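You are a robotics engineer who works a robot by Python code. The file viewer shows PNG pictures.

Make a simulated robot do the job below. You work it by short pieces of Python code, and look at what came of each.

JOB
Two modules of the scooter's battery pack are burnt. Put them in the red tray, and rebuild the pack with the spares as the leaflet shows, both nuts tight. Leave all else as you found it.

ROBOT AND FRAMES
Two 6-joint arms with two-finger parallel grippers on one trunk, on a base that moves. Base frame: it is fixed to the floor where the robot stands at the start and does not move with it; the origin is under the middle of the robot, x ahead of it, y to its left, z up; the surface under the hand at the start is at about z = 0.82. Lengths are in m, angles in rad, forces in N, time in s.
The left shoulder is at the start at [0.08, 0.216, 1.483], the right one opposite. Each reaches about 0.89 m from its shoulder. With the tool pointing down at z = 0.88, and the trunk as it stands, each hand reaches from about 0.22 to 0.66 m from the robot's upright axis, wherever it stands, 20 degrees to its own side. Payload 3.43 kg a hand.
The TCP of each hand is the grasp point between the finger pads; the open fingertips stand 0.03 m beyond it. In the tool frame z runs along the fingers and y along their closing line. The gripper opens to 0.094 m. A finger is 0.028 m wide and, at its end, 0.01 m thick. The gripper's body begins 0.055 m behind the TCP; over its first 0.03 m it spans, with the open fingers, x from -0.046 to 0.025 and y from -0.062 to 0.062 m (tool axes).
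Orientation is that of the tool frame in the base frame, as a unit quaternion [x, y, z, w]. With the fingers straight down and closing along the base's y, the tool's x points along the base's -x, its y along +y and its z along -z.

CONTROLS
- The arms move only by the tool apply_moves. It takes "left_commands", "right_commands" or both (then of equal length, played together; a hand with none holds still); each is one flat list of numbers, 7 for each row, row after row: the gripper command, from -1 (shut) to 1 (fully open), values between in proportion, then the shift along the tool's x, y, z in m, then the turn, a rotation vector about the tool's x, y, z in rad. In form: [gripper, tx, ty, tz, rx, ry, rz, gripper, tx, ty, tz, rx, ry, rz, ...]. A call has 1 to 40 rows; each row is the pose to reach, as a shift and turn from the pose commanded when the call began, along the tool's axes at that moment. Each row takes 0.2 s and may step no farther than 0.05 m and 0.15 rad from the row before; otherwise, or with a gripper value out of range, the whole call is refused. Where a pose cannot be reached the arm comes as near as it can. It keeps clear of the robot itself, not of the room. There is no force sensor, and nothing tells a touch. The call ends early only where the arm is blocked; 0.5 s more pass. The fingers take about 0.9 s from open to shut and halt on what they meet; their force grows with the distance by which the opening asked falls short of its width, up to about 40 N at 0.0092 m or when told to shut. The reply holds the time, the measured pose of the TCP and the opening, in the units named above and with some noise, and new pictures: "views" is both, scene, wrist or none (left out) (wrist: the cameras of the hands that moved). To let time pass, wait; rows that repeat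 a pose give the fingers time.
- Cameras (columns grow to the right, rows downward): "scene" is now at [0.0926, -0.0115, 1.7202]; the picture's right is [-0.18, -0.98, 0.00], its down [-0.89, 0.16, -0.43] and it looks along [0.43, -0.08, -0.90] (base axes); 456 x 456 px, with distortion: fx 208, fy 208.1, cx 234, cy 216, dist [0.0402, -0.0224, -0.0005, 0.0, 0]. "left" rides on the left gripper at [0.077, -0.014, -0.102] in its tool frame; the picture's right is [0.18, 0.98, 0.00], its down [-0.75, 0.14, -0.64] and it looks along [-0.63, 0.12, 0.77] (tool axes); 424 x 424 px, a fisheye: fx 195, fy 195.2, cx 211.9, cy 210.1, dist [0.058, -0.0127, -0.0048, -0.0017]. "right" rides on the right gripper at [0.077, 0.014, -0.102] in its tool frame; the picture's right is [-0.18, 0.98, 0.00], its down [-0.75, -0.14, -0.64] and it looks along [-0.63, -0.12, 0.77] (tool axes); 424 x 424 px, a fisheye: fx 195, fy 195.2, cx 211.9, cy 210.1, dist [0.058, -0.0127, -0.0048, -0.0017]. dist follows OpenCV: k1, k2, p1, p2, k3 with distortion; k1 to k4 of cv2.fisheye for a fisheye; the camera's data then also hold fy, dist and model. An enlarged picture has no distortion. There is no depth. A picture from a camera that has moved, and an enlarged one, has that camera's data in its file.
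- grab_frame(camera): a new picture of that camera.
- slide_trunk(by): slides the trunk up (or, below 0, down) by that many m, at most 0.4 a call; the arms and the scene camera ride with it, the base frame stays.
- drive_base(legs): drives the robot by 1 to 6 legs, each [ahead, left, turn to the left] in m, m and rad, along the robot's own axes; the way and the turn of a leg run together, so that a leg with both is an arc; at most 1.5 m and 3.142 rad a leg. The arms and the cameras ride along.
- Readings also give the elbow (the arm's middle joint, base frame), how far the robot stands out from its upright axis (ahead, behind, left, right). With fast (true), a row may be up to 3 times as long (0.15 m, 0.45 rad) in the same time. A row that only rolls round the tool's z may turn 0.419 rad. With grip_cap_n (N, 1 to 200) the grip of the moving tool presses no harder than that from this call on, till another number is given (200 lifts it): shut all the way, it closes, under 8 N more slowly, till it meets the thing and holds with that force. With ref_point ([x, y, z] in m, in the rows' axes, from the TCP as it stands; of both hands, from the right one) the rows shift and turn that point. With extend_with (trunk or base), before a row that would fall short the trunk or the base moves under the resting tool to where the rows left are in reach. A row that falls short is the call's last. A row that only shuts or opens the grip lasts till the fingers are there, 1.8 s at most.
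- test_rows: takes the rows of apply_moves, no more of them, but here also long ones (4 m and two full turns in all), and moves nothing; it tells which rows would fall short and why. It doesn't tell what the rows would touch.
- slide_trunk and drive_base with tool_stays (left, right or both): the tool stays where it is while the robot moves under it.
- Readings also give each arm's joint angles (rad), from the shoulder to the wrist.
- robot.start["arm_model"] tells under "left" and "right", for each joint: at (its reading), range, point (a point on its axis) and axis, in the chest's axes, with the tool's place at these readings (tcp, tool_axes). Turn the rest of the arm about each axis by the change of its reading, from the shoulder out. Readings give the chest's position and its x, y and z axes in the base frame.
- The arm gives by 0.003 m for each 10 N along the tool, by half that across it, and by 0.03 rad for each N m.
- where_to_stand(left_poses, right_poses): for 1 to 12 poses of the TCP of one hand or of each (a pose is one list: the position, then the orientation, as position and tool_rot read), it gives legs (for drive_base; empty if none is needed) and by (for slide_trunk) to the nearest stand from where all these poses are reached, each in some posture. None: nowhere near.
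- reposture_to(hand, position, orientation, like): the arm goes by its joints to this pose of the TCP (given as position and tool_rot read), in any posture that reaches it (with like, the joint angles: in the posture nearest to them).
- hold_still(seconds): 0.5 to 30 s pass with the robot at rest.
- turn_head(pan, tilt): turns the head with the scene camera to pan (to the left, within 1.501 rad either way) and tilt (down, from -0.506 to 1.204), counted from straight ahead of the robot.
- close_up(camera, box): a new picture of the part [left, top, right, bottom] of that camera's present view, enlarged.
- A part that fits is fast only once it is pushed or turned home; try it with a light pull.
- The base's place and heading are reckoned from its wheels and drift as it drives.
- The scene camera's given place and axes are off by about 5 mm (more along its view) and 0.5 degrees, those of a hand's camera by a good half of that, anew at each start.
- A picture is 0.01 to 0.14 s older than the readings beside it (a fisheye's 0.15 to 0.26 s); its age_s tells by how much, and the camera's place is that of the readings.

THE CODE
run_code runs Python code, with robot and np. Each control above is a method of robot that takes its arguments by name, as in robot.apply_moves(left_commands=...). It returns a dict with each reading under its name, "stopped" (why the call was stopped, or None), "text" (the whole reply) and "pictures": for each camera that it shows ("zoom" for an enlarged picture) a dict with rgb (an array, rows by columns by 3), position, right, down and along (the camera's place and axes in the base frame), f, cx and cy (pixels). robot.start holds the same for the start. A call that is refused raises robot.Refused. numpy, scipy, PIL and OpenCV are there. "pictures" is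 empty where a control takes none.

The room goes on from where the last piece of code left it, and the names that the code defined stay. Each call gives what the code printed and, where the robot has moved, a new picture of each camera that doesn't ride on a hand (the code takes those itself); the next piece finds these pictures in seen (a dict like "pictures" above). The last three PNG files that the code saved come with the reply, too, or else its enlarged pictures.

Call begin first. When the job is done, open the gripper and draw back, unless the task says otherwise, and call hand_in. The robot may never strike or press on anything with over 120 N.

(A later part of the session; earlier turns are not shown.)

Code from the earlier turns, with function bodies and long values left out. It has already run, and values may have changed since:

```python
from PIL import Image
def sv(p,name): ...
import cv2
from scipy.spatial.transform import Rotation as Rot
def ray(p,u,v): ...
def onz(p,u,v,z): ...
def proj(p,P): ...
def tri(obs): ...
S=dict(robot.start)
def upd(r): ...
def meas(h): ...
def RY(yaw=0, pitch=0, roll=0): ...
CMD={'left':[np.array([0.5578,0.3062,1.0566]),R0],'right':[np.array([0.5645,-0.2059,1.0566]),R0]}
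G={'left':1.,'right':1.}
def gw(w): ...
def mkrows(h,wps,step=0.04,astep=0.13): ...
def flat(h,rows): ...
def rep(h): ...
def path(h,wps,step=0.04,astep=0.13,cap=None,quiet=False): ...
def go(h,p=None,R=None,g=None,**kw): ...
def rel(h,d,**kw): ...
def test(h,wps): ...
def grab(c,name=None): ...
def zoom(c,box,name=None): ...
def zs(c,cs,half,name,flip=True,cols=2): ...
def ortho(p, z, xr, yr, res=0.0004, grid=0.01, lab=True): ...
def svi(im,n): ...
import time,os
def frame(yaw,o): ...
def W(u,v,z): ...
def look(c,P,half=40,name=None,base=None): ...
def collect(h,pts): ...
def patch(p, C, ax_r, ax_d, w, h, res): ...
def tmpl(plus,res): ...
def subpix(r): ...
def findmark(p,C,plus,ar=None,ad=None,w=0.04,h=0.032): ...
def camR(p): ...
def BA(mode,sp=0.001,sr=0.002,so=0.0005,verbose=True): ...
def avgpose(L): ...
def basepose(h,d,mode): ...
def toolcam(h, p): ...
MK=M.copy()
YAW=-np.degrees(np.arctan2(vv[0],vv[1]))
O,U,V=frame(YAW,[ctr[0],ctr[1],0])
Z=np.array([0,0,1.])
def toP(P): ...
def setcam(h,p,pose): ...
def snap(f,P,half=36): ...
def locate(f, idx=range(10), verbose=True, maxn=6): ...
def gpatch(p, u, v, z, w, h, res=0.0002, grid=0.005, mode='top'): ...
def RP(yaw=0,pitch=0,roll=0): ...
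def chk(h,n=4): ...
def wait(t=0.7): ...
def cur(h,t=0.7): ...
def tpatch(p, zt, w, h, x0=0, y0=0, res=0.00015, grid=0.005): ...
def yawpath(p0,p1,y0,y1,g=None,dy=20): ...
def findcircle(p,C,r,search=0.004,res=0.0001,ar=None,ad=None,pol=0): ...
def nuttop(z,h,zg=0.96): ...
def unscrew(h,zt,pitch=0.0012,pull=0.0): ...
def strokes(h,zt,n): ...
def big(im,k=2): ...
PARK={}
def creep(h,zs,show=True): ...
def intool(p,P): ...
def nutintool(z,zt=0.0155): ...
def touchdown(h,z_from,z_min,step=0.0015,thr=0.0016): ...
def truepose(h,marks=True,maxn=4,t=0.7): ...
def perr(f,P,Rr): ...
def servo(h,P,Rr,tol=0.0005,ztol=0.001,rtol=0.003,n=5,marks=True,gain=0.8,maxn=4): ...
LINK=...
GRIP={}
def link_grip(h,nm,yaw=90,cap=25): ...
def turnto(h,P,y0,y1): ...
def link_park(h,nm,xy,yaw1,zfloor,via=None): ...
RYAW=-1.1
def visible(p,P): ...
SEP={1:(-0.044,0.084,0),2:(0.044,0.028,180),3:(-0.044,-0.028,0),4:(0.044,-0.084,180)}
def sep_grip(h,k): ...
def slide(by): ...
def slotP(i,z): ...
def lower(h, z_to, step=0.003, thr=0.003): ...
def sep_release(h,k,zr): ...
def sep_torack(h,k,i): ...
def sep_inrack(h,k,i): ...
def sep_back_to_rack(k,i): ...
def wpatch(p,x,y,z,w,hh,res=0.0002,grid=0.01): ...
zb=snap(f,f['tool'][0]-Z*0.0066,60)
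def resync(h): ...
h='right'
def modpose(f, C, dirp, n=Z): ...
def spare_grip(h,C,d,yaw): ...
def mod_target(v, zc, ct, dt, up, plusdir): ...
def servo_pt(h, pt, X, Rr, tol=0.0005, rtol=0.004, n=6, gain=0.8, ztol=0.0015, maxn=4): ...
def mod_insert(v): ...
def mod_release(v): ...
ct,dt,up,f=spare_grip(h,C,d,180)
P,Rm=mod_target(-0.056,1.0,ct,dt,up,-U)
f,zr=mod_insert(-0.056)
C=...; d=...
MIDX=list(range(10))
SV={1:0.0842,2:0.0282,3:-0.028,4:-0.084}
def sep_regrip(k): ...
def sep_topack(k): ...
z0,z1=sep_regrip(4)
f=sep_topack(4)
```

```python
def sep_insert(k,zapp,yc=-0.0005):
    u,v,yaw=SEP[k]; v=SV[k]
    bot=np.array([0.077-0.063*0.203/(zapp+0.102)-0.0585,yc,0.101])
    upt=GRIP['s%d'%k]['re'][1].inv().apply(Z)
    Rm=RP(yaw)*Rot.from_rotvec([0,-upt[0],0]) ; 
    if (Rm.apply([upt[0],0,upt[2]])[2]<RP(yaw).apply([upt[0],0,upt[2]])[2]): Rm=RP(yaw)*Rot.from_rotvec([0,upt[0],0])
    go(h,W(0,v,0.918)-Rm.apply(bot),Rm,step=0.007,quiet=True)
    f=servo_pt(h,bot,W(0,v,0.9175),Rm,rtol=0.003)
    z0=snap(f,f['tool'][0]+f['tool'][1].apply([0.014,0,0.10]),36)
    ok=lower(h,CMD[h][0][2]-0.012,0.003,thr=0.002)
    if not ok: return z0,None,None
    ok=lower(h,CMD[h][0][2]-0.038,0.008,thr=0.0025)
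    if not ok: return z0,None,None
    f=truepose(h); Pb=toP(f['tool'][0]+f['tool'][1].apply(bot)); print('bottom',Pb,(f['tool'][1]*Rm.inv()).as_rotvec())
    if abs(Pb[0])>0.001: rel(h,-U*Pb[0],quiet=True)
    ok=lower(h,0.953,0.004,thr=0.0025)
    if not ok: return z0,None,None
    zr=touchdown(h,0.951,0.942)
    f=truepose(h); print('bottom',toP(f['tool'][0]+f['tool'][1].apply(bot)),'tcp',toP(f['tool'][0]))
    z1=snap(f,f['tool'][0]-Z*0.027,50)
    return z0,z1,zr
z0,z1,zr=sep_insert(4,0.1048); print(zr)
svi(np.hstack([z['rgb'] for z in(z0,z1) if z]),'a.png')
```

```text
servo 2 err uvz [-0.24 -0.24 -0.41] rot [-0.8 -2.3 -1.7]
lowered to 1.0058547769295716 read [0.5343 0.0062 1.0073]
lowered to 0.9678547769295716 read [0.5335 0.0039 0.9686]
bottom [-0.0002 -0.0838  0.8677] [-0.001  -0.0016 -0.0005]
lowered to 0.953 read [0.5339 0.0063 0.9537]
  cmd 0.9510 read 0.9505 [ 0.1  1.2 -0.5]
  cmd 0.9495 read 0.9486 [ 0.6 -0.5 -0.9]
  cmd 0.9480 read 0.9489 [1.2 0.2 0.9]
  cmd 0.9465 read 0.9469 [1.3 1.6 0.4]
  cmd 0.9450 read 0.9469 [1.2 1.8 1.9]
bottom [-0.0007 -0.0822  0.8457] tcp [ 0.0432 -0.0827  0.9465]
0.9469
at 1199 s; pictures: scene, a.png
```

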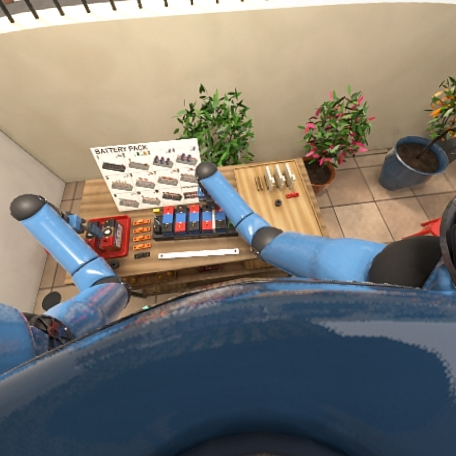

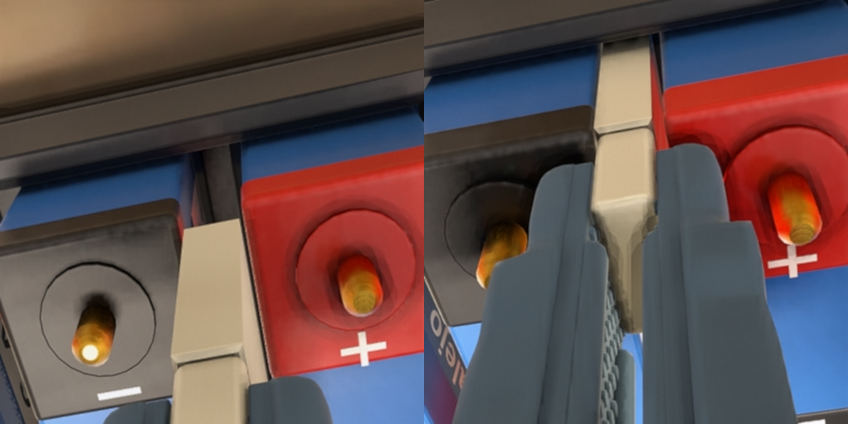

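```python
def sep_finish(k,zapp,yc=-0.0005):
    u,v,yaw=SEP[k]; v=SV[k]
    bot=np.array([0.077-0.063*0.203/(zapp+0.102)-0.0585,yc,0.101])
    for i in range(4):
        f=truepose(h); Pb=toP(f['tool'][0]+f['tool'][1].apply(bot)); e=np.array([Pb[0],Pb[1]-v]); print('off',np.round(e*1000,2),Pb[2])
        if np.abs(e).max()<0.0008 or i==3: break
        zc=CMD[h][0][2]
        rel(h,Z*0.0035,quiet=True); rel(h,-0.8*(U*e[0]+V*e[1]),quiet=True); wait(0.5); rel(h,-Z*0.0035,quiet=True)
    rel(h,Z*0.001,quiet=True)
    go(h,g=gw(0.021),quiet=True); f=truepose(h); z1=snap(f,W(u,v,0.92),50)
    rel(h,[0,0,0.028],step=0.007,quiet=True); go(h,np.r_[CMD[h][0][:2],1.005],step=0.02,quiet=True)
    return z1
z2=sep_finish(4,0.1048)
turnto(h,W(0.06,-0.2,1.01),180,100); turnto(h,np.r_[PARK['s2'][2][0][:2],1.005],100,RYAW-YAW)
z0,z1=sep_regrip(2); svi(np.hstack([z2['rgb'],z0['rgb'],z1['rgb']]),'a.png')
assert 0.008<S['right_grip_width']<0.012
f=sep_topack(2)
```

```text
off [-0.75  1.8 ] 0.8457282018532204
off [-0.07  0.02] 0.845955313757882
resync right [2.2 1.  0. ] [-0.1  7.6  3. ]
servo 1 err uvz [-0.37 -0.4  -0.18] rot [-1.4 -1.9  1.4] cmd-target [-1.3 -0.1  0.8]
servo 0 err uvz [ 0.71  0.35 -0.27] rot [-1.7 -1.5  1.5] cmd-target [-1.3 -0.1  0.8]
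right pos [ 0.6206 -0.288   0.9301] err(mm) [2.5 0.5 0.1] rerr [ 0.007 -0.001  0.005] w 0.0099 t 1219.9
regrip [ 0.6201 -0.2873  0.9292] [ 0.0084 -0.0021  0.0032]
trunk moved 0.0215 [0.0004, -0.0003, 1.5039] [-0.838, 0.002]
left pos [0.4504 0.4786 1.0429] err(mm) [ 0.4 -1.4 -1.1] rerr [0.    0.    0.005] w 0.0938 t 1225.2
right pos [ 0.6182 -0.2892  1.0658] err(mm) [ 0.1 -0.7 -0.2] rerr [-0.005 -0.001  0.005] w 0.0098 t 1225.2
right pos [0.5483 0.1148 1.065 ] err(mm) [ 0.3 -2.4 -1. ] rerr [ 0.002 -0.006 -0.001] w 0.0098 t 1233.6
trunk moved -0.0196 [0.0006, 0.0003, 1.4843] [-0.814, 0.026]
left pos [0.4503 0.4789 1.0191] err(mm) [ 0.3 -1.1 -0.9] rerr [-0.002  0.     0.005] w 0.0938 t 1235.1
right pos [0.5481 0.1139 1.0407] err(mm) [ 0.1 -3.3 -1.3] rerr [ 0.002 -0.006 -0.001] w 0.0098 t 1235.1
resync right [-0.1 -3.8 -1.7] [ 1.4 -5.3 -1. ]
at 1237 s; pictures: scene, a.png, b.png
```

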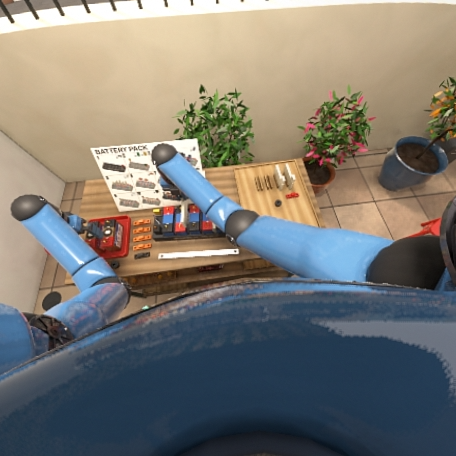

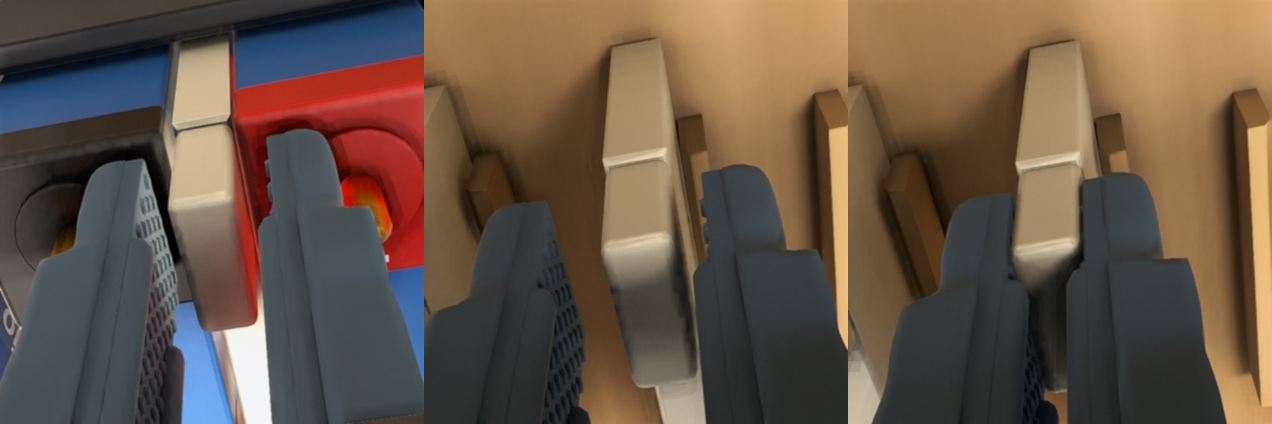

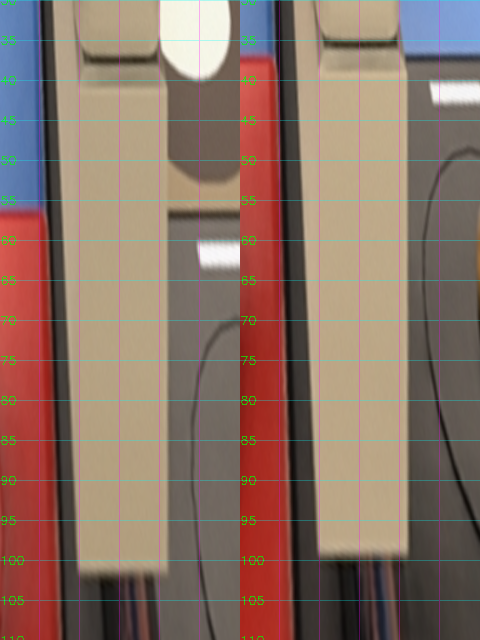

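```python
z0,z1,zr=sep_insert(2,0.0994,-0.0004); print(zr)
svi(np.hstack([z['rgb'] for z in(z0,z1) if z]),'a.png')
assert zr and abs(zr-0.947)<0.002
z2=sep_finish(2,0.0994,-0.0004)
turnto(h,W(0.06,-0.2,1.01),180,100); turnto(h,np.r_[PARK['s1'][2][0][:2],1.005],100,RYAW-YAW)
za,zb=sep_regrip(1); svi(np.hstack([z0['rgb'],z2['rgb'],zb['rgb']]),'a.png')
assert 0.008<S['right_grip_width']<0.012
f=sep_topack(1)
```

```text
servo 1 err uvz [ 0.08 -0.1   0.61] rot [ 1.5  1.7 -1.7]
lowered to 1.0058081448821279 read [0.5495 0.1163 1.0068]
lowered to 0.9678081448821279 read [0.5502 0.1165 0.9679]
bottom [0.     0.0283 0.8675] [ 0.0022  0.0018 -0.0016]
lowered to 0.953 read [0.5501 0.1159 0.9529]
  cmd 0.9510 read 0.9508 [ 1.2 -0.1 -0.2]
  cmd 0.9495 read 0.9513 [-1.7  1.3  1.8]
bottom [-0.0008  0.0278  0.8492] tcp [0.0447 0.0273 0.95  ]
0.9513
Traceback (most recent call last):
  File "code77", line 4, in <module>
    assert zr and abs(zr-0.947)<0.002
           ^^^^^^^^^^^^^^^^^^^^^^^^^^
AssertionError
at 1259 s; pictures: scene, a.png
```

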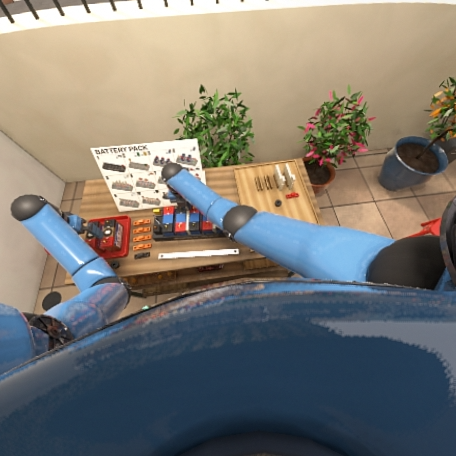

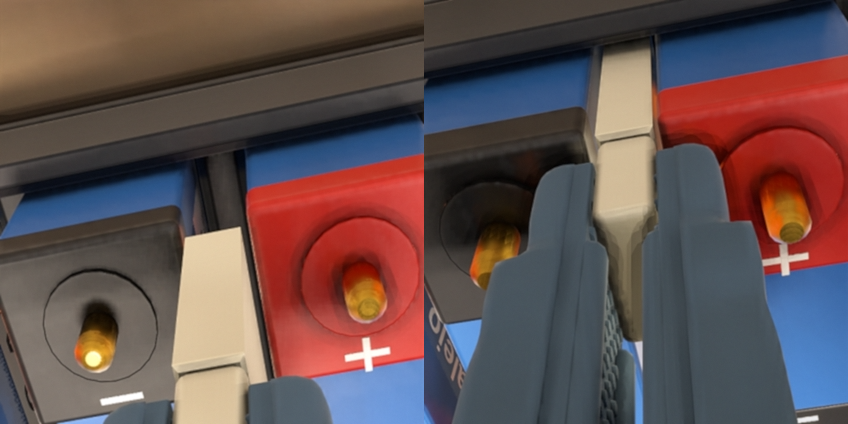

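```python
def touchdown(h,z_from,z_min,step=0.0015,thr=0.0016):
    z_=z_from; prev=None
    while z_>=z_min-1e-6:
        p=CMD[h][0].copy(); p[2]=z_; go(h,p,quiet=True); wait(0.5)
        zr=meas(h)[0][2]; print('  cmd %.4f read %.4f'%(z_,zr),np.round((meas(h)[0]-p)*1000,1))
        if zr-z_>thr and prev is not None and abs(prev-zr)<0.00035: return zr
        prev=zr; z_-=step
    return None
zr=touchdown(h,0.948,0.942); f=truepose(h); print(zr,toP(f['tool'][0]))
assert zr and abs(f['tool'][0][2]-0.947)<0.0015
z2=sep_finish(2,0.0994,-0.0004)
turnto(h,W(0.06,-0.2,1.01),180,100); turnto(h,np.r_[PARK['s1'][2][0][:2],1.005],100,RYAW-YAW)
za,zb=sep_regrip(1); svi(np.hstack([z2['rgb'],za['rgb'],zb['rgb']]),'a.png')
assert 0.008<S['right_grip_width']<0.012
f=sep_topack(1)
```

```text
cmd 0.9480 read 0.9488 [0.  2.  0.8]
  cmd 0.9465 read 0.9469 [0.3 1.2 0.4]
  cmd 0.9450 read 0.9451 [-0.2  0.6  0.1]
  cmd 0.9435 read 0.9457 [0.3 1.  2.2]
  cmd 0.9420 read 0.9457 [0.4 1.2 3.7]
0.9457 [0.0451 0.0285 0.9457]
off [-0.17  0.71] 0.8448371912687912
resync right [0.7 2.2 1.4] [0.  4.5 7. ]
servo 2 err uvz [ 0.33  0.32 -0.33] rot [-1.6  1.5  1.4] cmd-target [-0.9  0.9  1.5]
servo 1 err uvz [0.05 0.04 0.14] rot [-2.5  2.1  1.2] cmd-target [-1.8 -0.3  0. ]
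right pos [ 0.6173 -0.3367  0.931 ] err(mm) [ 1.6 -0.2  1.8] rerr [-0.006 -0.001 -0.003] w 0.0099 t 1285.1
regrip [ 0.6176 -0.3361  0.9298] [-0.0028  0.0021  0.0011]
trunk moved 0.0193 [-0.0007, 0.0005, 1.5059] [-0.838, 0.002]
left pos [0.4503 0.4787 1.0422] err(mm) [ 0.3 -1.3 -1.8] rerr [0.    0.    0.005] w 0.0938 t 1290.5
right pos [ 0.617  -0.3377  1.0674] err(mm) [ 1.3 -1.2  1.4] rerr [-0.006 -0.001 -0.003] w 0.0099 t 1290.5
right pos [0.4704 0.1827 1.0648] err(mm) [ 2.8 -0.9 -0.2] rerr [-0.006 -0.006  0.001] w 0.0099 t 1295.8
trunk moved -0.0222 [0.0005, 0.0006, 1.4837] [-0.814, 0.026]
left pos [0.451  0.4791 1.018 ] err(mm) [ 1.  -0.9 -2. ] rerr [-0.002  0.     0.005] w 0.0938 t 1297.3
right pos [0.4701 0.1849 1.0395] err(mm) [ 2.5  1.3 -1.5] rerr [-0.006 -0.004  0.001] w 0.0099 t 1297.3
resync right [ 2.8  0.7 -2.3] [-5.5 -3.8 -0. ]
at 1299 s; pictures: scene, a.png, b.png
```

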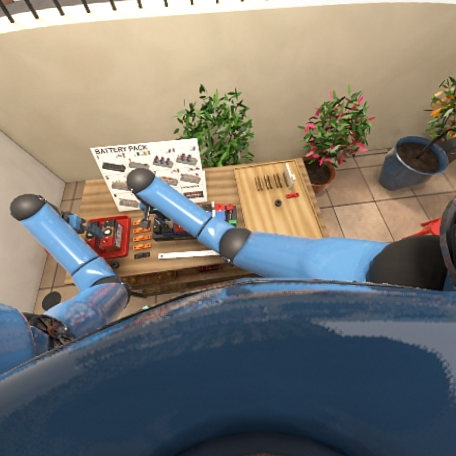

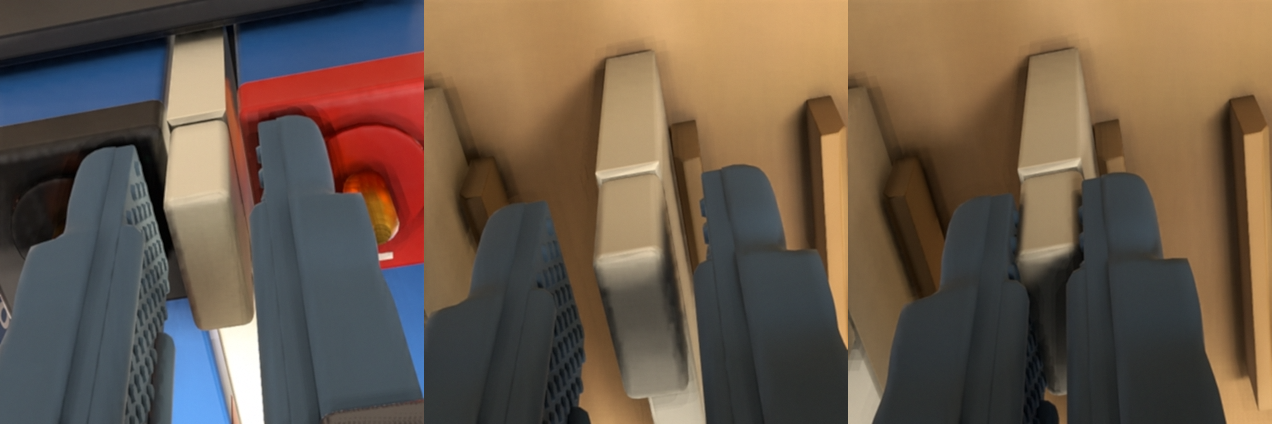

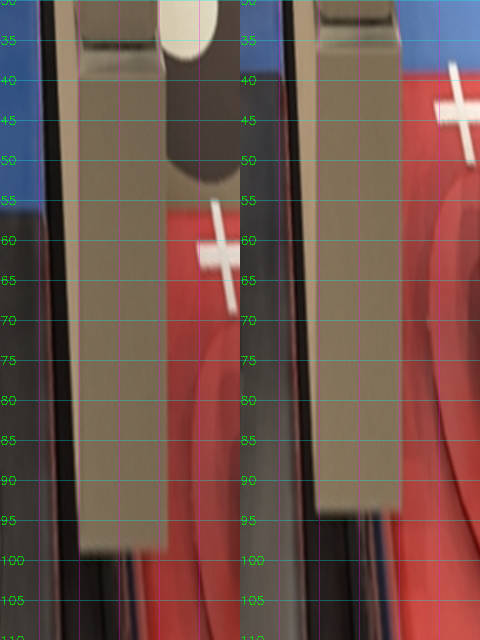

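```python
z0,z1,zr=sep_insert(1,0.094,-0.00045); print(zr)
svi(np.hstack([z['rgb'] for z in(z0,z1) if z]),'a.png')
assert zr and abs(zr-0.947)<0.0025
z2=sep_finish(1,0.094,-0.00045)
path(h,[(W(0.02,-0.16,1.01),RP(0),None)],step=0.035)
za,zb=sep_regrip(3); svi(np.hstack([z0['rgb'],z2['rgb'],zb['rgb']]),'a.png')
assert 0.008<S['right_grip_width']<0.012
f=sep_topack(3)
```

```text
servo 6 err uvz [0.06 0.61 0.07] rot [ 0.1 -1.9  4.1]
lowered to 1.0061675403514774 read [0.4652 0.183  1.0071]
lowered to 0.9681675403514773 read [0.4647 0.1853 0.9705]
bottom [-0.0005  0.0848  0.8686] [ 0.0002 -0.0017  0.0043]
lowered to 0.953 read [0.466  0.1842 0.9544]
  cmd 0.9510 read 0.9505 [-0.3 -2.7 -0.5]
  cmd 0.9495 read 0.9503 [-0.1 -1.4  0.8]
  cmd 0.9480 read 0.9491 [ 0.5 -0.9  1.1]
  cmd 0.9465 read 0.9475 [ 0.6 -1.5  1. ]
  cmd 0.9450 read 0.9475 [ 0.6 -1.3  2.5]
bottom [-0.0005  0.0847  0.8462] tcp [-0.0471  0.0851  0.9473]
0.9475
off [-0.45  0.55] 0.8462428375466249
right pos [ 0.5007 -0.0693  1.0116] err(mm) [-0.5 -2.7  1.6] rerr [ 0.008  0.002 -0.003] w 0.0208 t 1337.4
resync right [-2.3 -0.5  0.3] [ 1.7  2.5 -7.8]
servo 2 err uvz [ 0.63  0.87 -0.23] rot [2.4 0.7 1. ] cmd-target [-1.   1.3  2.3]
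servo 3 err uvz [-0.75 -0.42  1.62] rot [ 3.6 -3.9  0.1] cmd-target [-1.2  0.5  2.7]
right pos [ 0.6168 -0.3864  0.9313] err(mm) [ 0.9 -1.8 -0.6] rerr [ 0.002 -0.006  0.004] w 0.0097 t 1352.5
regrip [ 0.6161 -0.3856  0.9306] [ 0.0032 -0.0036 -0.0002]
trunk moved 0.0208 [-0.0001, -0.0004, 1.5045] [-0.838, 0.002]
left pos [0.4497 0.4791 1.0419] err(mm) [-0.3 -0.9 -2.1] rerr [0.    0.    0.005] w 0.0938 t 1357.7
right pos [ 0.6183 -0.3857  1.0647] err(mm) [ 2.4 -1.1 -1.3] rerr [ 0.002 -0.004  0.004] w 0.0097 t 1357.7
right pos [0.4516 0.0693 1.0613] err(mm) [-2.2 -2.9 -3.7] rerr [0.    0.    0.001] w 0.0097 t 1362.7
trunk moved -0.0206 [0.0017, 0.0002, 1.4839] [-0.814, 0.026]
left pos [0.4505 0.4796 1.019 ] err(mm) [ 0.5 -0.4 -1. ] rerr [-0.002  0.     0.005] w 0.0938 t 1364.2
right pos [0.4529 0.0708 1.0385] err(mm) [-0.9 -1.4 -2.5] rerr [-0.002  0.     0.001] w 0.0097 t 1364.2
resync right [-1.3 -2.1 -3.2] [-1.8  0.9  2.2]
at 1366 s; pictures: scene, a.png, b.png
```

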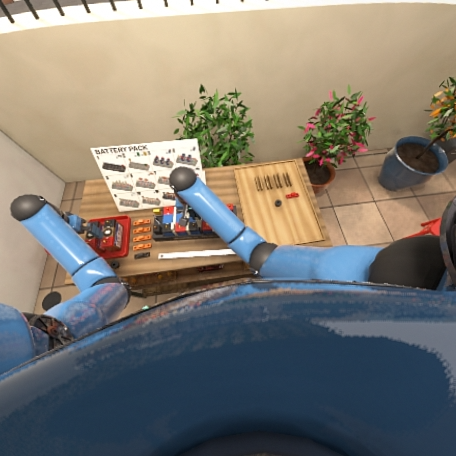

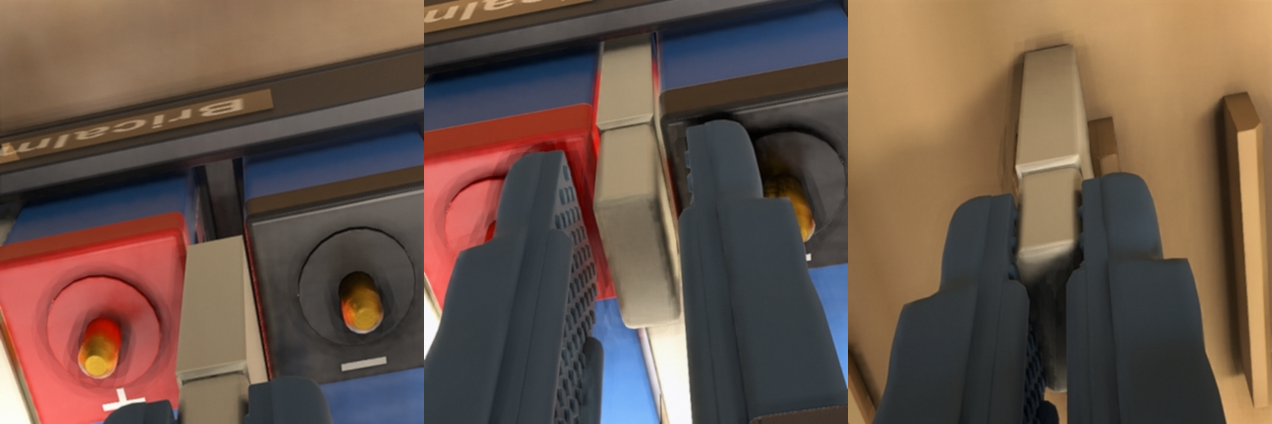

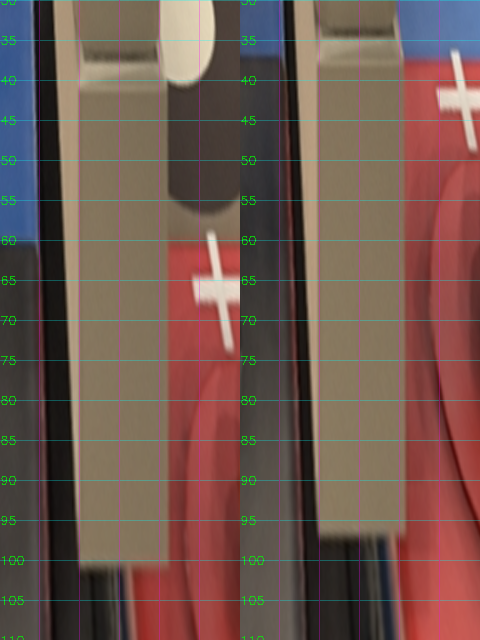

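```python
z0,z1,zr=sep_insert(3,0.0957,-0.0006); print(zr)
svi(np.hstack([z['rgb'] for z in(z0,z1) if z]),'a.png')
assert zr and abs(zr-0.948)<0.0025
z2=sep_finish(3,0.0957,-0.0006)
ims=[]
for v in(0.056,-0.056):
    go(h,W(0.07,v-0.014,1.02),RP(0),g=1,step=0.025,quiet=True)
    f=locate(cur(h),MIDX); p=snap(f,W(0,v,0.912),70); ims.append(gpatch(p,0,v,0.9116,0.112,0.135,0.0002))
svi(np.hstack(ims),'b.png')
```

```text
servo 6 err uvz [ 0.02 -0.4  -0.08] rot [-0.6  0.9 -3.4]
lowered to 1.0076079378146137 read [0.4536 0.0731 1.0066]
lowered to 0.9696079378146136 read [0.4515 0.0729 0.9673]
bottom [ 0.0003 -0.0291  0.868 ] [-0.0022  0.0004 -0.0046]
lowered to 0.953 read [0.4525 0.0725 0.9514]
  cmd 0.9510 read 0.9505 [ 1.7 -0.8 -0.5]
  cmd 0.9495 read 0.9485 [ 2.3 -1.4 -1. ]
  cmd 0.9480 read 0.9483 [ 0.8 -1.1  0.3]
  cmd 0.9465 read 0.9482 [ 0.4 -0.8  1.7]
bottom [ 0.0003 -0.0281  0.8467] tcp [-0.0463 -0.0271  0.9475]
0.9482
off [ 0.26 -0.08] 0.8466980431505855
located by [2, 3, 5, 4, 1, 0] cost 4.9 corr [-0.6 -0.1  1.   0.6  0.3  0.7] true-cmd (u,v,z) [ 1.6 -1.7 -0.2] rot [ 2.4 -0.   2.7]
located by [6, 7, 9, 8, 5, 4] cost 4.3 corr [-1.   0.   0.6 -0.1  0.5  0.8] true-cmd (u,v,z) [ 0.  -0.9 -0.1] rot [1.6 0.7 1.8]
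at 1406 s; pictures: scene, a.png, b.png
```

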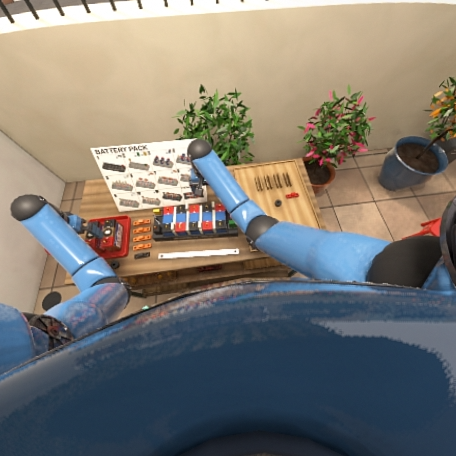

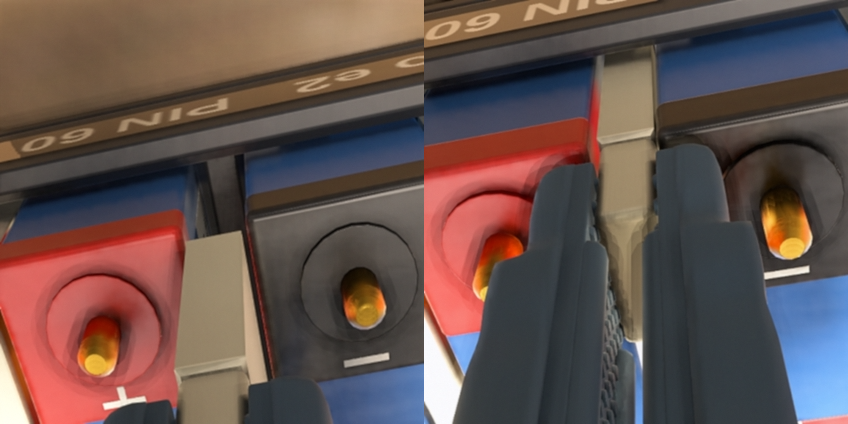

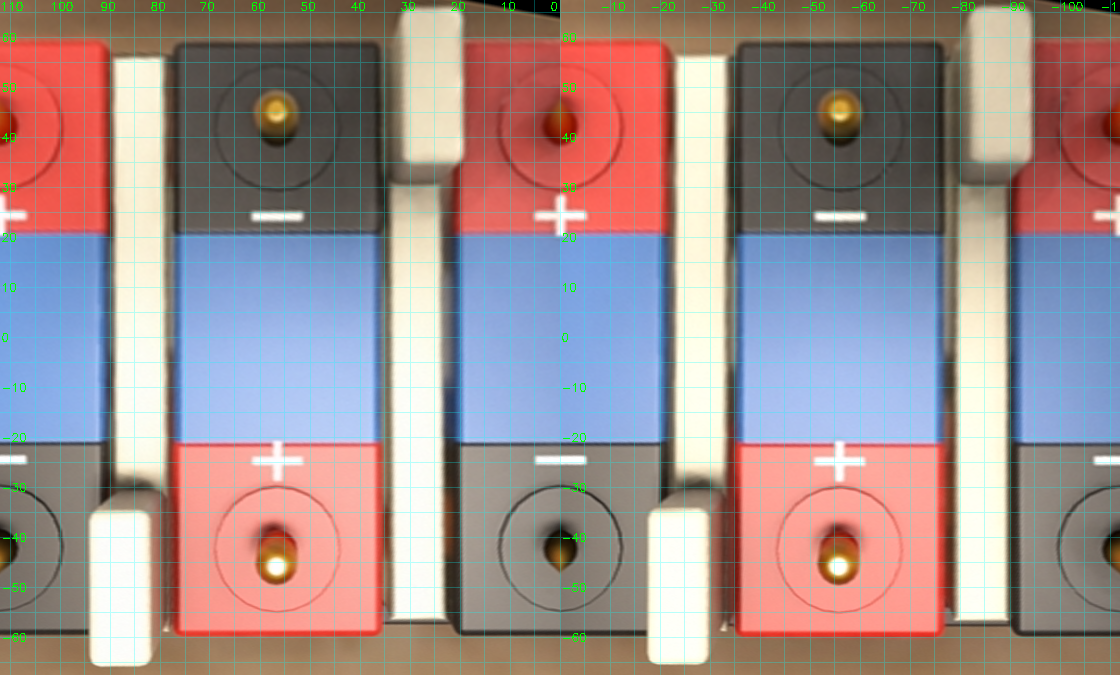

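```python
path('right',[(W(0.06,-0.2,1.02),RP(0),None),([0.50,-0.36,1.02],RP(0),None)],step=0.035)
h='left'; resync(h)
LINK.update(b1=(0.042,0.0842),f1=(-0.042,0.0282))
def holeintool(z,xg,zt):
    Pt,Rt=z['tool']; Mx=Rt.as_matrix()
    P,sc_=findcircle(z,Pt+Mx@np.array([xg,0,zt]),0.00505,0.004,ar=-Mx[:,1],ad=Mx[:,0]); r=intool(z,P); return r,round(sc_,2)
for nm in LINK:
    xg=0.022 if nm in('red','black') else 0.028
    print(nm,*holeintool(GRIP[nm]['held'],xg,GRIP[nm]['tool'][0][2]-0.925),toP(GRIP[nm]['tool'][0]))
def link_regrip(h,nm,yawnow,zfloor):
    Pc,Rc,(Pt,Rt),yaw1=PARK[nm]; xg=0.022 if nm in('red','black') else 0.028
    Pt=Pt.copy(); Pt[2]=zfloor+0.0435
    G[h]=gw(0.028); turnto(h,np.r_[Pt[:2],1.0],yawnow,yaw1)
    go(h,Pt+Z*0.022,RP(yaw1),step=0.02,quiet=True)
    f=servo(h,Pt+Z*0.022,RP(yaw1),marks=False,tol=0.001,ztol=0.002,rtol=0.006,n=2)
    rel(h,[0,0,-0.022],step=0.007,quiet=True)
    for i in range(4):
        f=cur(h); z0=snap(f,f['tool'][0]-Z*0.0275,55); dz=f['tool'][0][2]-Pt[2]
        r,sc_=holeintool(z0,xg,0.0325+dz); e=f['tool'][1].apply([r[0]-xg,r[1],0])-Z*dz; print('  hole',np.round(r*1000,2),sc_,'dz %.1f'%(dz*1000))
        if np.abs(e).max()<0.0009 or i==3: break
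        rel(h,0.8*e,quiet=True)
    go(h,g=-1,cap=30,quiet=True); f=cur(h); zt=f['tool'][0][2]-zfloor-0.011; print('width',S[h+'_grip_width'],'zt',zt)
    rel(h,[0,0,0.02],step=0.005,quiet=True); go(h,np.r_[CMD[h][0][:2],1.003],step=0.025,quiet=True)
    u,v=LINK[nm]; turnto(h,W(u,v,1.0),yaw1,GRIP[nm]['yaw'])
    go(h,W(u,v,0.982),step=0.01,quiet=True)
    f=truepose(h); z1=snap(f,f['tool'][0]-Z*0.0275,55); r,sc_=holeintool(z1,xg,zt); print('held hole',np.round(r*1000,2),sc_)
    return z0,z1,np.array([r[0]-xg,r[1],zt+0.011])
z0,z1,bot=link_regrip(h,'b2',7,0.8203)
svi(np.hstack([z0['rgb'],z1['rgb'],GRIP['b2']['held']['rgb']]),'a.png'); print(bot)
```

```text
right pos [ 0.502  -0.3615  1.0185] err(mm) [ 2.  -1.5 -1.5] rerr [ 0.004 -0.     0.001] w 0.0938 t 1408.7
resync left [ 0.8 -1.5 -0.7] [-2.4  0.1  4.8]
black [ 0.0226 -0.      0.0323] 1.07 [-0.042   0.1345  0.9573]
red [ 0.0217 -0.0001  0.0322] 0.97 [ 0.0423 -0.1342  0.9572]
b1 [0.0283 0.0005 0.0316] 1.17 [0.0429 0.0841 0.9566]
b2 [0.0282 0.0003 0.0328] 1.21 [ 0.0424 -0.0278  0.9578]
f1 [0.0277 0.0003 0.0332] 1.3 [-0.0414  0.0276  0.9582]
f2 [0.0278 0.0004 0.0326] 1.33 [-0.0415 -0.0842  0.9576]
servo 0 err uvz [-0.03 -0.98 -0.23] rot [ 4.5 -0.7 -1.6] cmd-target [0. 0. 0.]
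  hole [26.02 -0.18 31.57] 0.11 dz -0.9
  hole [26.03 -0.2  31.62] 0.09 dz -0.9
  hole [25.6  -0.6  32.28] 0.1 dz -0.2
  hole [26.8   2.54 33.45] 0.09 dz 1.0
width 0.0002 zt 0.033047740377689774
held hole [26.18  3.75 33.05] 0.36
[-0.0018  0.0037  0.044 ]
at 1433 s; pictures: scene, a.png
```

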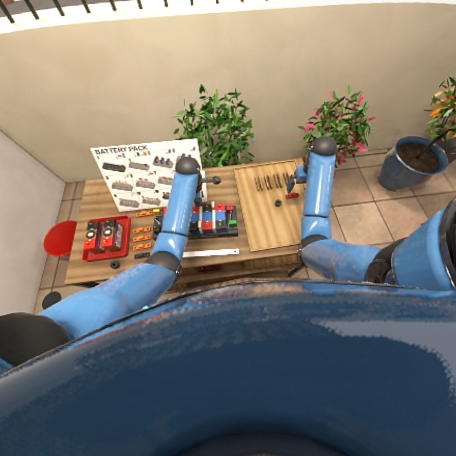

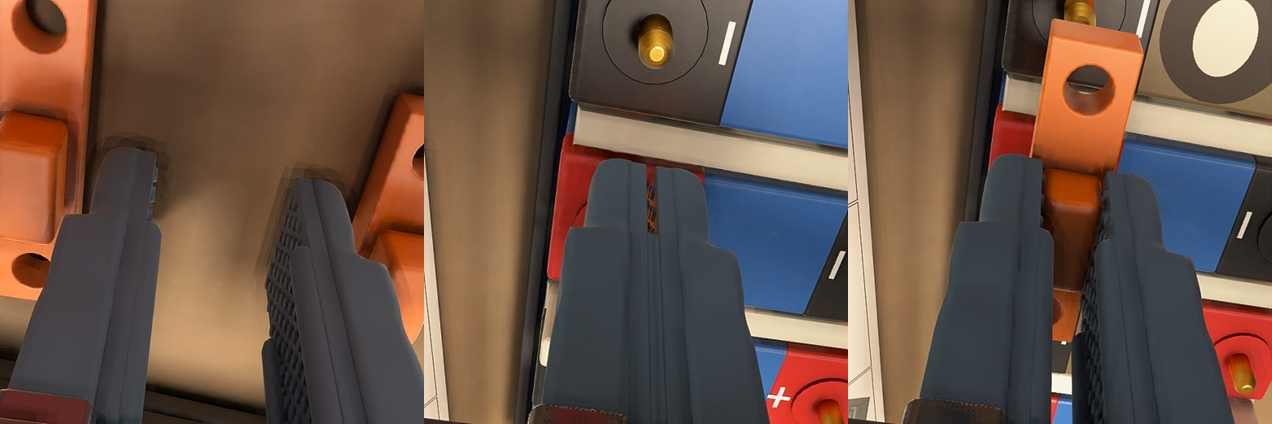

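```python
import glob
fs=sorted(glob.glob('*'),key=os.path.getmtime); print(len(fs),fs[-45:])
print(PARK['b2'][2][0],PARK['b1'][2][0],z0['tool'][0])
zoom('scene',[105,190,181,266],'a.png')
```

```text
6 ['now.json', 'printed.txt', 'c.png', 'b.png', 'a.png', 'pics']
[0.561  0.3442 0.8637] [0.5202 0.3452 0.8627] [0.5596 0.3393 0.8648]
at 1433 s; pictures: a.png
```

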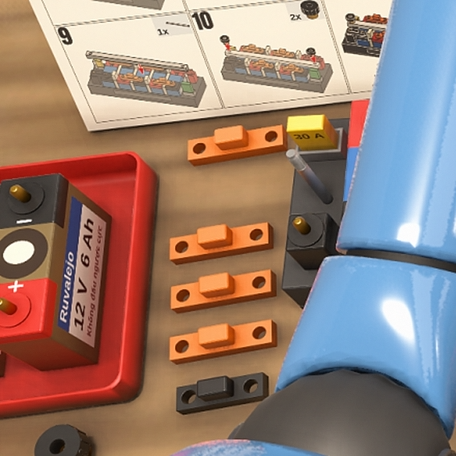

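```python
fs=sorted(glob.glob('pics/*'),key=os.path.getmtime); print(len(fs)); print([os.path.basename(x) for x in fs[-60:]])
```

```text
3516
['000_right.json', '3147_left.png', '2444_zoom.png', '797_zoom.png', '2845_right.png', '506_zoom.json', '2882_zoom.json', '658_right.png', '1423_scene.json', '2856_zoom.json', '3140_zoom.json', '1275_zoom.json', '2944_zoom.json', '125_zoom.json', '1855_zoom.png', '463_zoom.png', '1698_zoom.json', '1806_zoom.json', '530_right.png', '1700_zoom.json', '2464_zoom.png', '833_zoom.png', '2011_zoom.json', '2657_right.json', '3017_zoom.png', '1625_zoom.json', '1472_zoom.png', '3116_zoom.json', '3030_zoom.png', '608_right.json', '2353_zoom.json', '1409_zoom.json', '294_zoom.png', '2713_zoom.json', '1570_zoom.png', '3075_zoom.json', '792_left.png', '3049_zoom.png', '738_left.png', '149_zoom.png', '1612_zoom.json', '131_zoom.json', '031_zoom.png', '1867_right.json', '935_zoom.json', '542_zoom.png', '1158_left.json', '1199_left.json', '2386_zoom.json', '2266_right.png', '1396_zoom.png', '2076_zoom.json', '2462_zoom.png', '1578_zoom.png', '1390_right.png', '2714_zoom.png', '2868_zoom.png', '2072_left.json', '2916_zoom.json', '123_zoom.png']
at 1433 s; pictures: none, as the robot has not moved
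```

```python
def num(x): return int(os.path.basename(x).split('_')[0])
L=sorted(glob.glob('pics/*_left.png'),key=num); Sc=sorted(glob.glob('pics/*_scene.png'),key=num)
print([num(x) for x in L[-10:]],[num(x) for x in Sc[-6:]])
svi(np.hstack([np.array(Image.open(x).convert('RGB')) for x in L[-8:-5]]),'a.png')
svi(np.hstack([big(np.array(Image.open(x).convert('RGB'))[195:275,110:180],4) for x in Sc[-4:]]),'b.png')
```

```text
[2182, 2192, 3147, 3151, 3154, 3158, 3162, 3166, 3170, 3177] [2702, 2763, 2842, 3003, 3144, 3184]
at 1433 s; pictures: a.png, b.png
```

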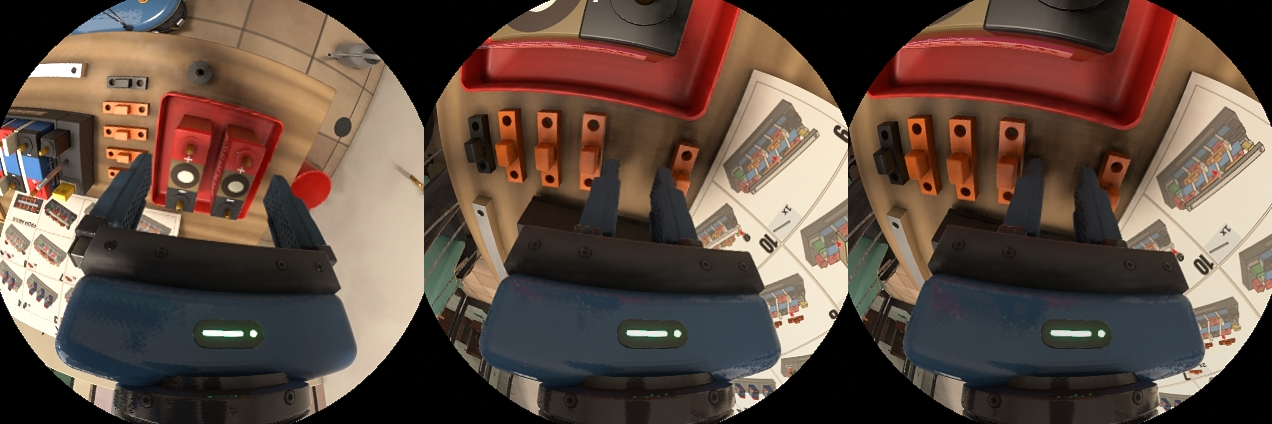

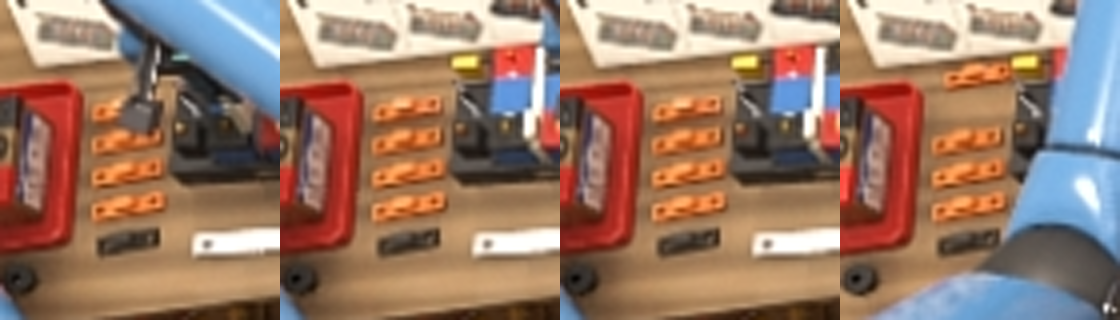

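```python
go(h,np.r_[CMD[h][0][:2],1.003],g=gw(0.028),step=0.015,quiet=True)
turnto(h,np.array([0.58,0.30,0.99]),90,-83)
go(h,[0.585,0.29,0.975],step=0.02)
f=cur(h); z=snap(f,[0.60,0.325,0.831],50)
svi(np.hstack([f['rgb'],z['rgb']]),'a.png'); svi(wpatch(z,0.605,0.325,0.8313,0.12,0.08,0.00015),'b.png')
```

```text
left pos [0.5831 0.2895 0.9735] err(mm) [-1.9 -0.5 -1.5] rerr [0.    0.    0.001] w 0.0282 t 1440.3
at 1441 s; pictures: scene, a.png, b.png
```

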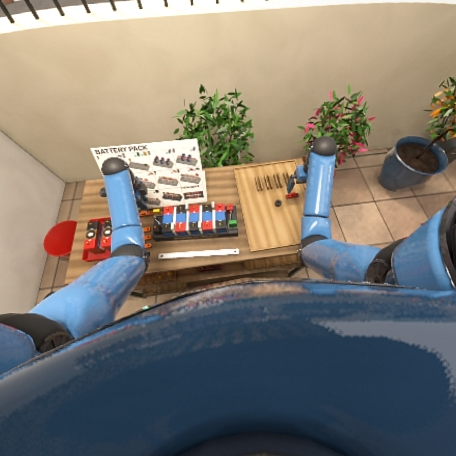

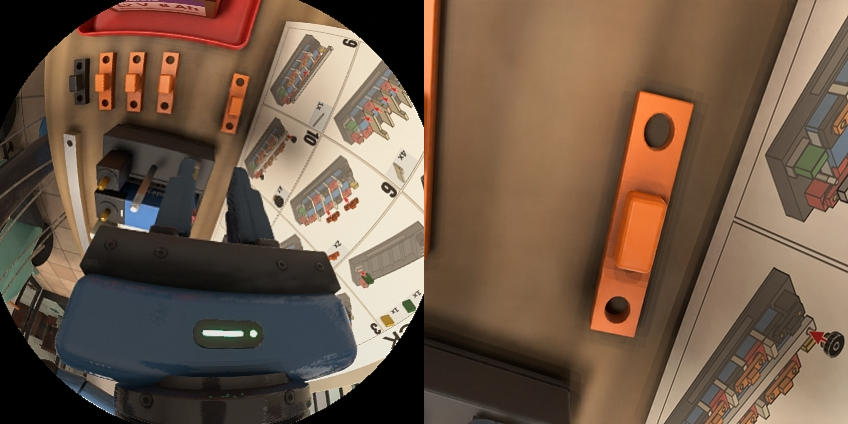

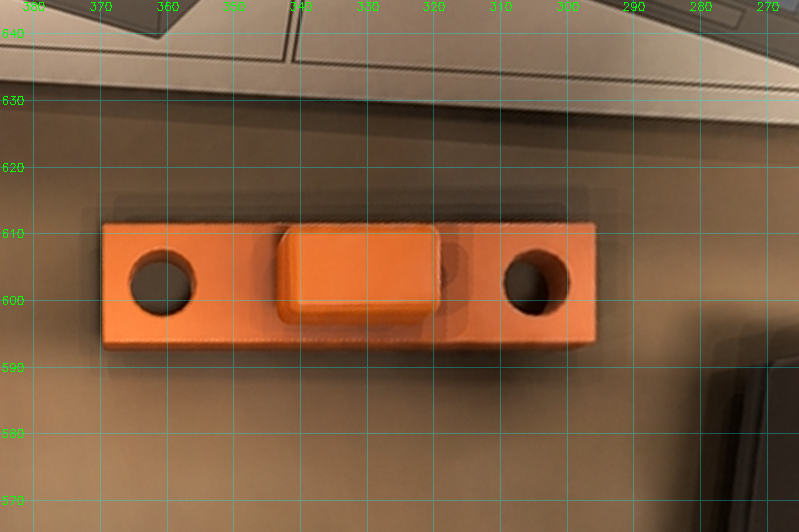

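```python
def findlink(f,C,d,xg,zfloor,search=0.005):
    z=snap(f,np.r_[C[:2],zfloor+0.011],50); out=[]
    for sg in(1,-1):
        P,sc_=findcircle(z,np.r_[C[:2],zfloor+0.011]+sg*xg*np.array(d),0.00505,search); out.append((P,sc_))
    A,B=out[0][0],out[1][0]; L_=np.linalg.norm(A-B)
    print('  link at',(A+B)/2,'spacing %.4f'%L_,'scores',round(out[0][1],2),round(out[1][1],2))
    return (A+B)/2,(A-B)/L_,min(out[0][1],out[1][1]),L_,z
def link_pick(h,nm,C,zfloor):
    xg=0.022 if nm in('red','black') else 0.028
    go(h,np.r_[C[0],C[1],zfloor+0.085],RP(-83),gw(0.025),step=0.015,quiet=True)
    f=cur(h); C,d,sc_,L_,z=findlink(f,C,[0,1,0],xg,zfloor)
    sv(z,'a.png'); assert sc_>0.5 and abs(L_-2*xg)<0.0012,'link not where expected'
    Rr=RY(np.degrees(np.arctan2(d[1],d[0]))-180); Pt=np.r_[C[:2],zfloor+0.0435]
    e,er=perr(f,Pt+Z*0.0415,Rr); go(h,CMD[h][0]-e-Z*0.02,Rot.from_rotvec(-er)*CMD[h][1],step=0.01,quiet=True)
    f=cur(h); z=snap(f,C,50); r,sc_=holeintool(z,xg,f['tool'][0][2]-zfloor-0.011); print('  hover hole',np.round(r*1000,2),sc_); sv(z,'a.png')
    assert sc_>0.5 and abs(r[1])<0.003,'link not under the fingers'
    rel(h,f['tool'][1].apply([r[0]-xg,r[1],0])*0.7-Z*(f['tool'][0][2]-Pt[2]),step=0.007,quiet=True)
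    for i in range(4):
        f=cur(h); z0=snap(f,f['tool'][0]-Z*0.0275,55); dz=f['tool'][0][2]-Pt[2]
        r,sc_=holeintool(z0,xg,0.0325+dz); e=f['tool'][1].apply([r[0]-xg,r[1],0])-Z*dz; print('  hole',np.round(r*1000,2),sc_,'dz %.1f'%(dz*1000))
        sv(z0,'a.png'); assert sc_>0.5,'link not between the fingers'
        if np.abs(e).max()<0.0009 or i==3: break
        rel(h,0.8*e,quiet=True)
    go(h,g=-1,cap=30,quiet=True); f=cur(h); zt=f['tool'][0][2]-zfloor-0.011; print('  width',S[h+'_grip_width'],'zt %.4f'%zt)
    assert 0.010<S[h+'_grip_width']<0.0135
    GRIP[nm]['zt']=zt; GRIP[nm]['up']=f['tool'][1].inv().apply(Z)
    rel(h,[0,0,0.02],step=0.005,quiet=True)
    return z0
def link_carry(h,nm):
    xg=0.022 if nm in('red','black') else 0.028; zt=GRIP[nm]['zt']
    go(h,np.r_[CMD[h][0][:2],1.003],step=0.025,quiet=True)
    u,v=LINK[nm]; turnto(h,W(u,v,1.0),-83,GRIP[nm]['yaw'])
    go(h,W(u,v,0.985),step=0.01,quiet=True)
    f=truepose(h); z1=snap(f,f['tool'][0]-Z*0.0275,55); r,sc_=holeintool(z1,xg,zt); print('  held hole',np.round(r*1000,2),sc_)
    assert sc_>0.5
    return z1,np.array([r[0]-xg,r[1],zt+0.011])
slide(-0.03); resync(h)
z0=link_pick(h,'b2',np.array([0.6025,0.3327]),0.8203)
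go(h,[0.59,0.335,0.96],step=0.015,quiet=True); slide(0.03); resync(h)
z1,bot=link_carry(h,'b2')
svi(np.hstack([z0['rgb'],z1['rgb']]),'a.png'); print(bot)
```

```text
trunk moved -0.0312 [0.0016, -0.0001, 1.4528] [-0.784, 0.056]
left pos [0.5849 0.2893 0.9432] err(mm) [-0.1 -0.7 -1.8] rerr [0.    0.    0.001] w 0.0282 t 1442.6
right pos [ 0.5014 -0.3617  0.9883] err(mm) [ 1.4 -1.7 -1.7] rerr [ 0.002 -0.     0.001] w 0.0938 t 1442.6
resync left [-0.9 -0.4 -1.8] [-0.   1.3  2. ]
  link at [0.6039 0.333  0.8313] spacing 0.0560 scores 1.29 1.55
  hover hole [27.17 -0.17 53.28] 1.21
  hole [27.27 -0.12 33.11] 1.1 dz 0.6
  width 0.0119 zt 0.0337
trunk moved 0.0283 [-0.0002, 0.0005, 1.4811] [-0.814, 0.026]
left pos [0.5919 0.3352 0.9888] err(mm) [ 1.9  0.2 -1.2] rerr [ 0.003 -0.    -0.001] w 0.0119 t 1454.9
right pos [ 0.5014 -0.3595  1.0194] err(mm) [ 1.4  0.5 -0.6] rerr [ 0.002 -0.     0.001] w 0.0938 t 1454.9
resync left [ 1.3 -0.5 -1.2] [ 2.5  1.5 -0. ]
  held hole [27.22  0.57 33.69] 1.45
[-0.0008  0.0006  0.0447]
at 1464 s; pictures: scene, a.png
```

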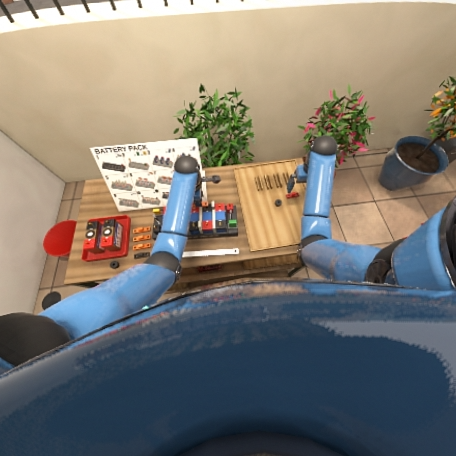

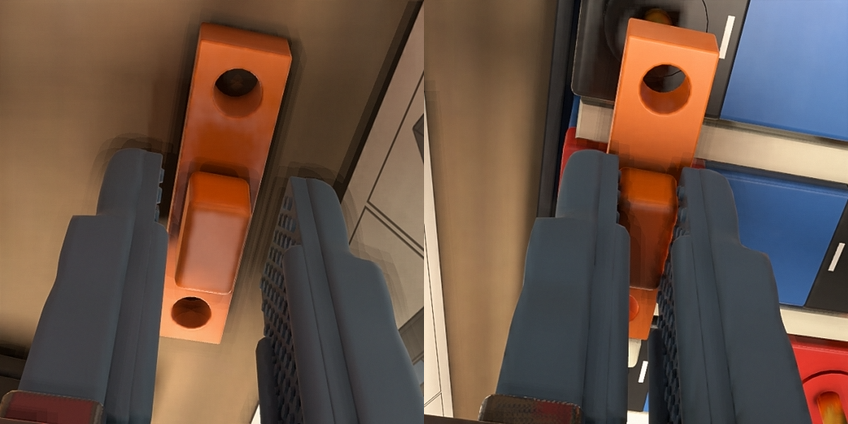

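```python
def link_place(h,nm,bot):
    u,v=LINK[nm]; Rm=RP(GRIP[nm]['yaw'])
    go(h,W(u,v,0.933)-Rm.apply(bot),Rm,step=0.007,quiet=True)
    f=servo_pt(h,bot,W(u,v,0.9325),Rm,tol=0.0006,rtol=0.005)
    zs=0.914+bot[2]; off=CMD[h][0][2]-f['tool'][0][2]
    ok=lower(h,zs+0.004+off,0.004,thr=0.003)
    if not ok: return None
    zr=touchdown(h,zs+0.002+off,zs-0.006+off,thr=0.002)
    f=truepose(h); Pb=toP(f['tool'][0]+f['tool'][1].apply(bot)); print('  seated bottom',np.round(Pb*1000,2),'want',u,v,0.914)
    if not zr or abs(Pb[2]-0.914)>0.0012: sv(snap(f,W(u,v,0.93),55),'a.png'); return None
    rel(h,Z*(zr-CMD[h][0][2]),quiet=True)
    go(h,g=gw(0.026),quiet=True); rel(h,[0,0,0.018],step=0.006,quiet=True)
    f=truepose(h); z=snap(f,W(u,v,0.925),50)
    go(h,np.r_[CMD[h][0][:2],1.003],step=0.02,quiet=True)
    return z
z=link_place(h,'b2',bot); assert z
svi(np.hstack([z['rgb'],np.pad(gpatch(z,*LINK['b2'],0.925,0.09,0.04,0.00015),((0,157),(0,0),(0,0)))]),'b.png')
```

```text
servo 2 err uvz [-0.39 -0.3  -0.41] rot [ 5.  -4.2  1.4]
lowered to 0.9642052811699073 read [0.5394 0.0606 0.9626]
  cmd 0.9622 read 0.9613 [-1.1 -0.4 -0.9]
  cmd 0.9607 read 0.9593 [-2.4  1.4 -1.4]
  cmd 0.9592 read 0.9579 [-1.4  0.4 -1.3]
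  cmd 0.9577 read 0.9577 [-1.3  0.5 -0. ]
  cmd 0.9562 read 0.9577 [-1.3  0.5  1.5]
  cmd 0.9547 read 0.9577 [-1.3  0.1  3. ]
  seated bottom [ 41.85 -28.66 913.77] want 0.042 -0.028 0.914
at 1483 s; pictures: scene, b.png
```

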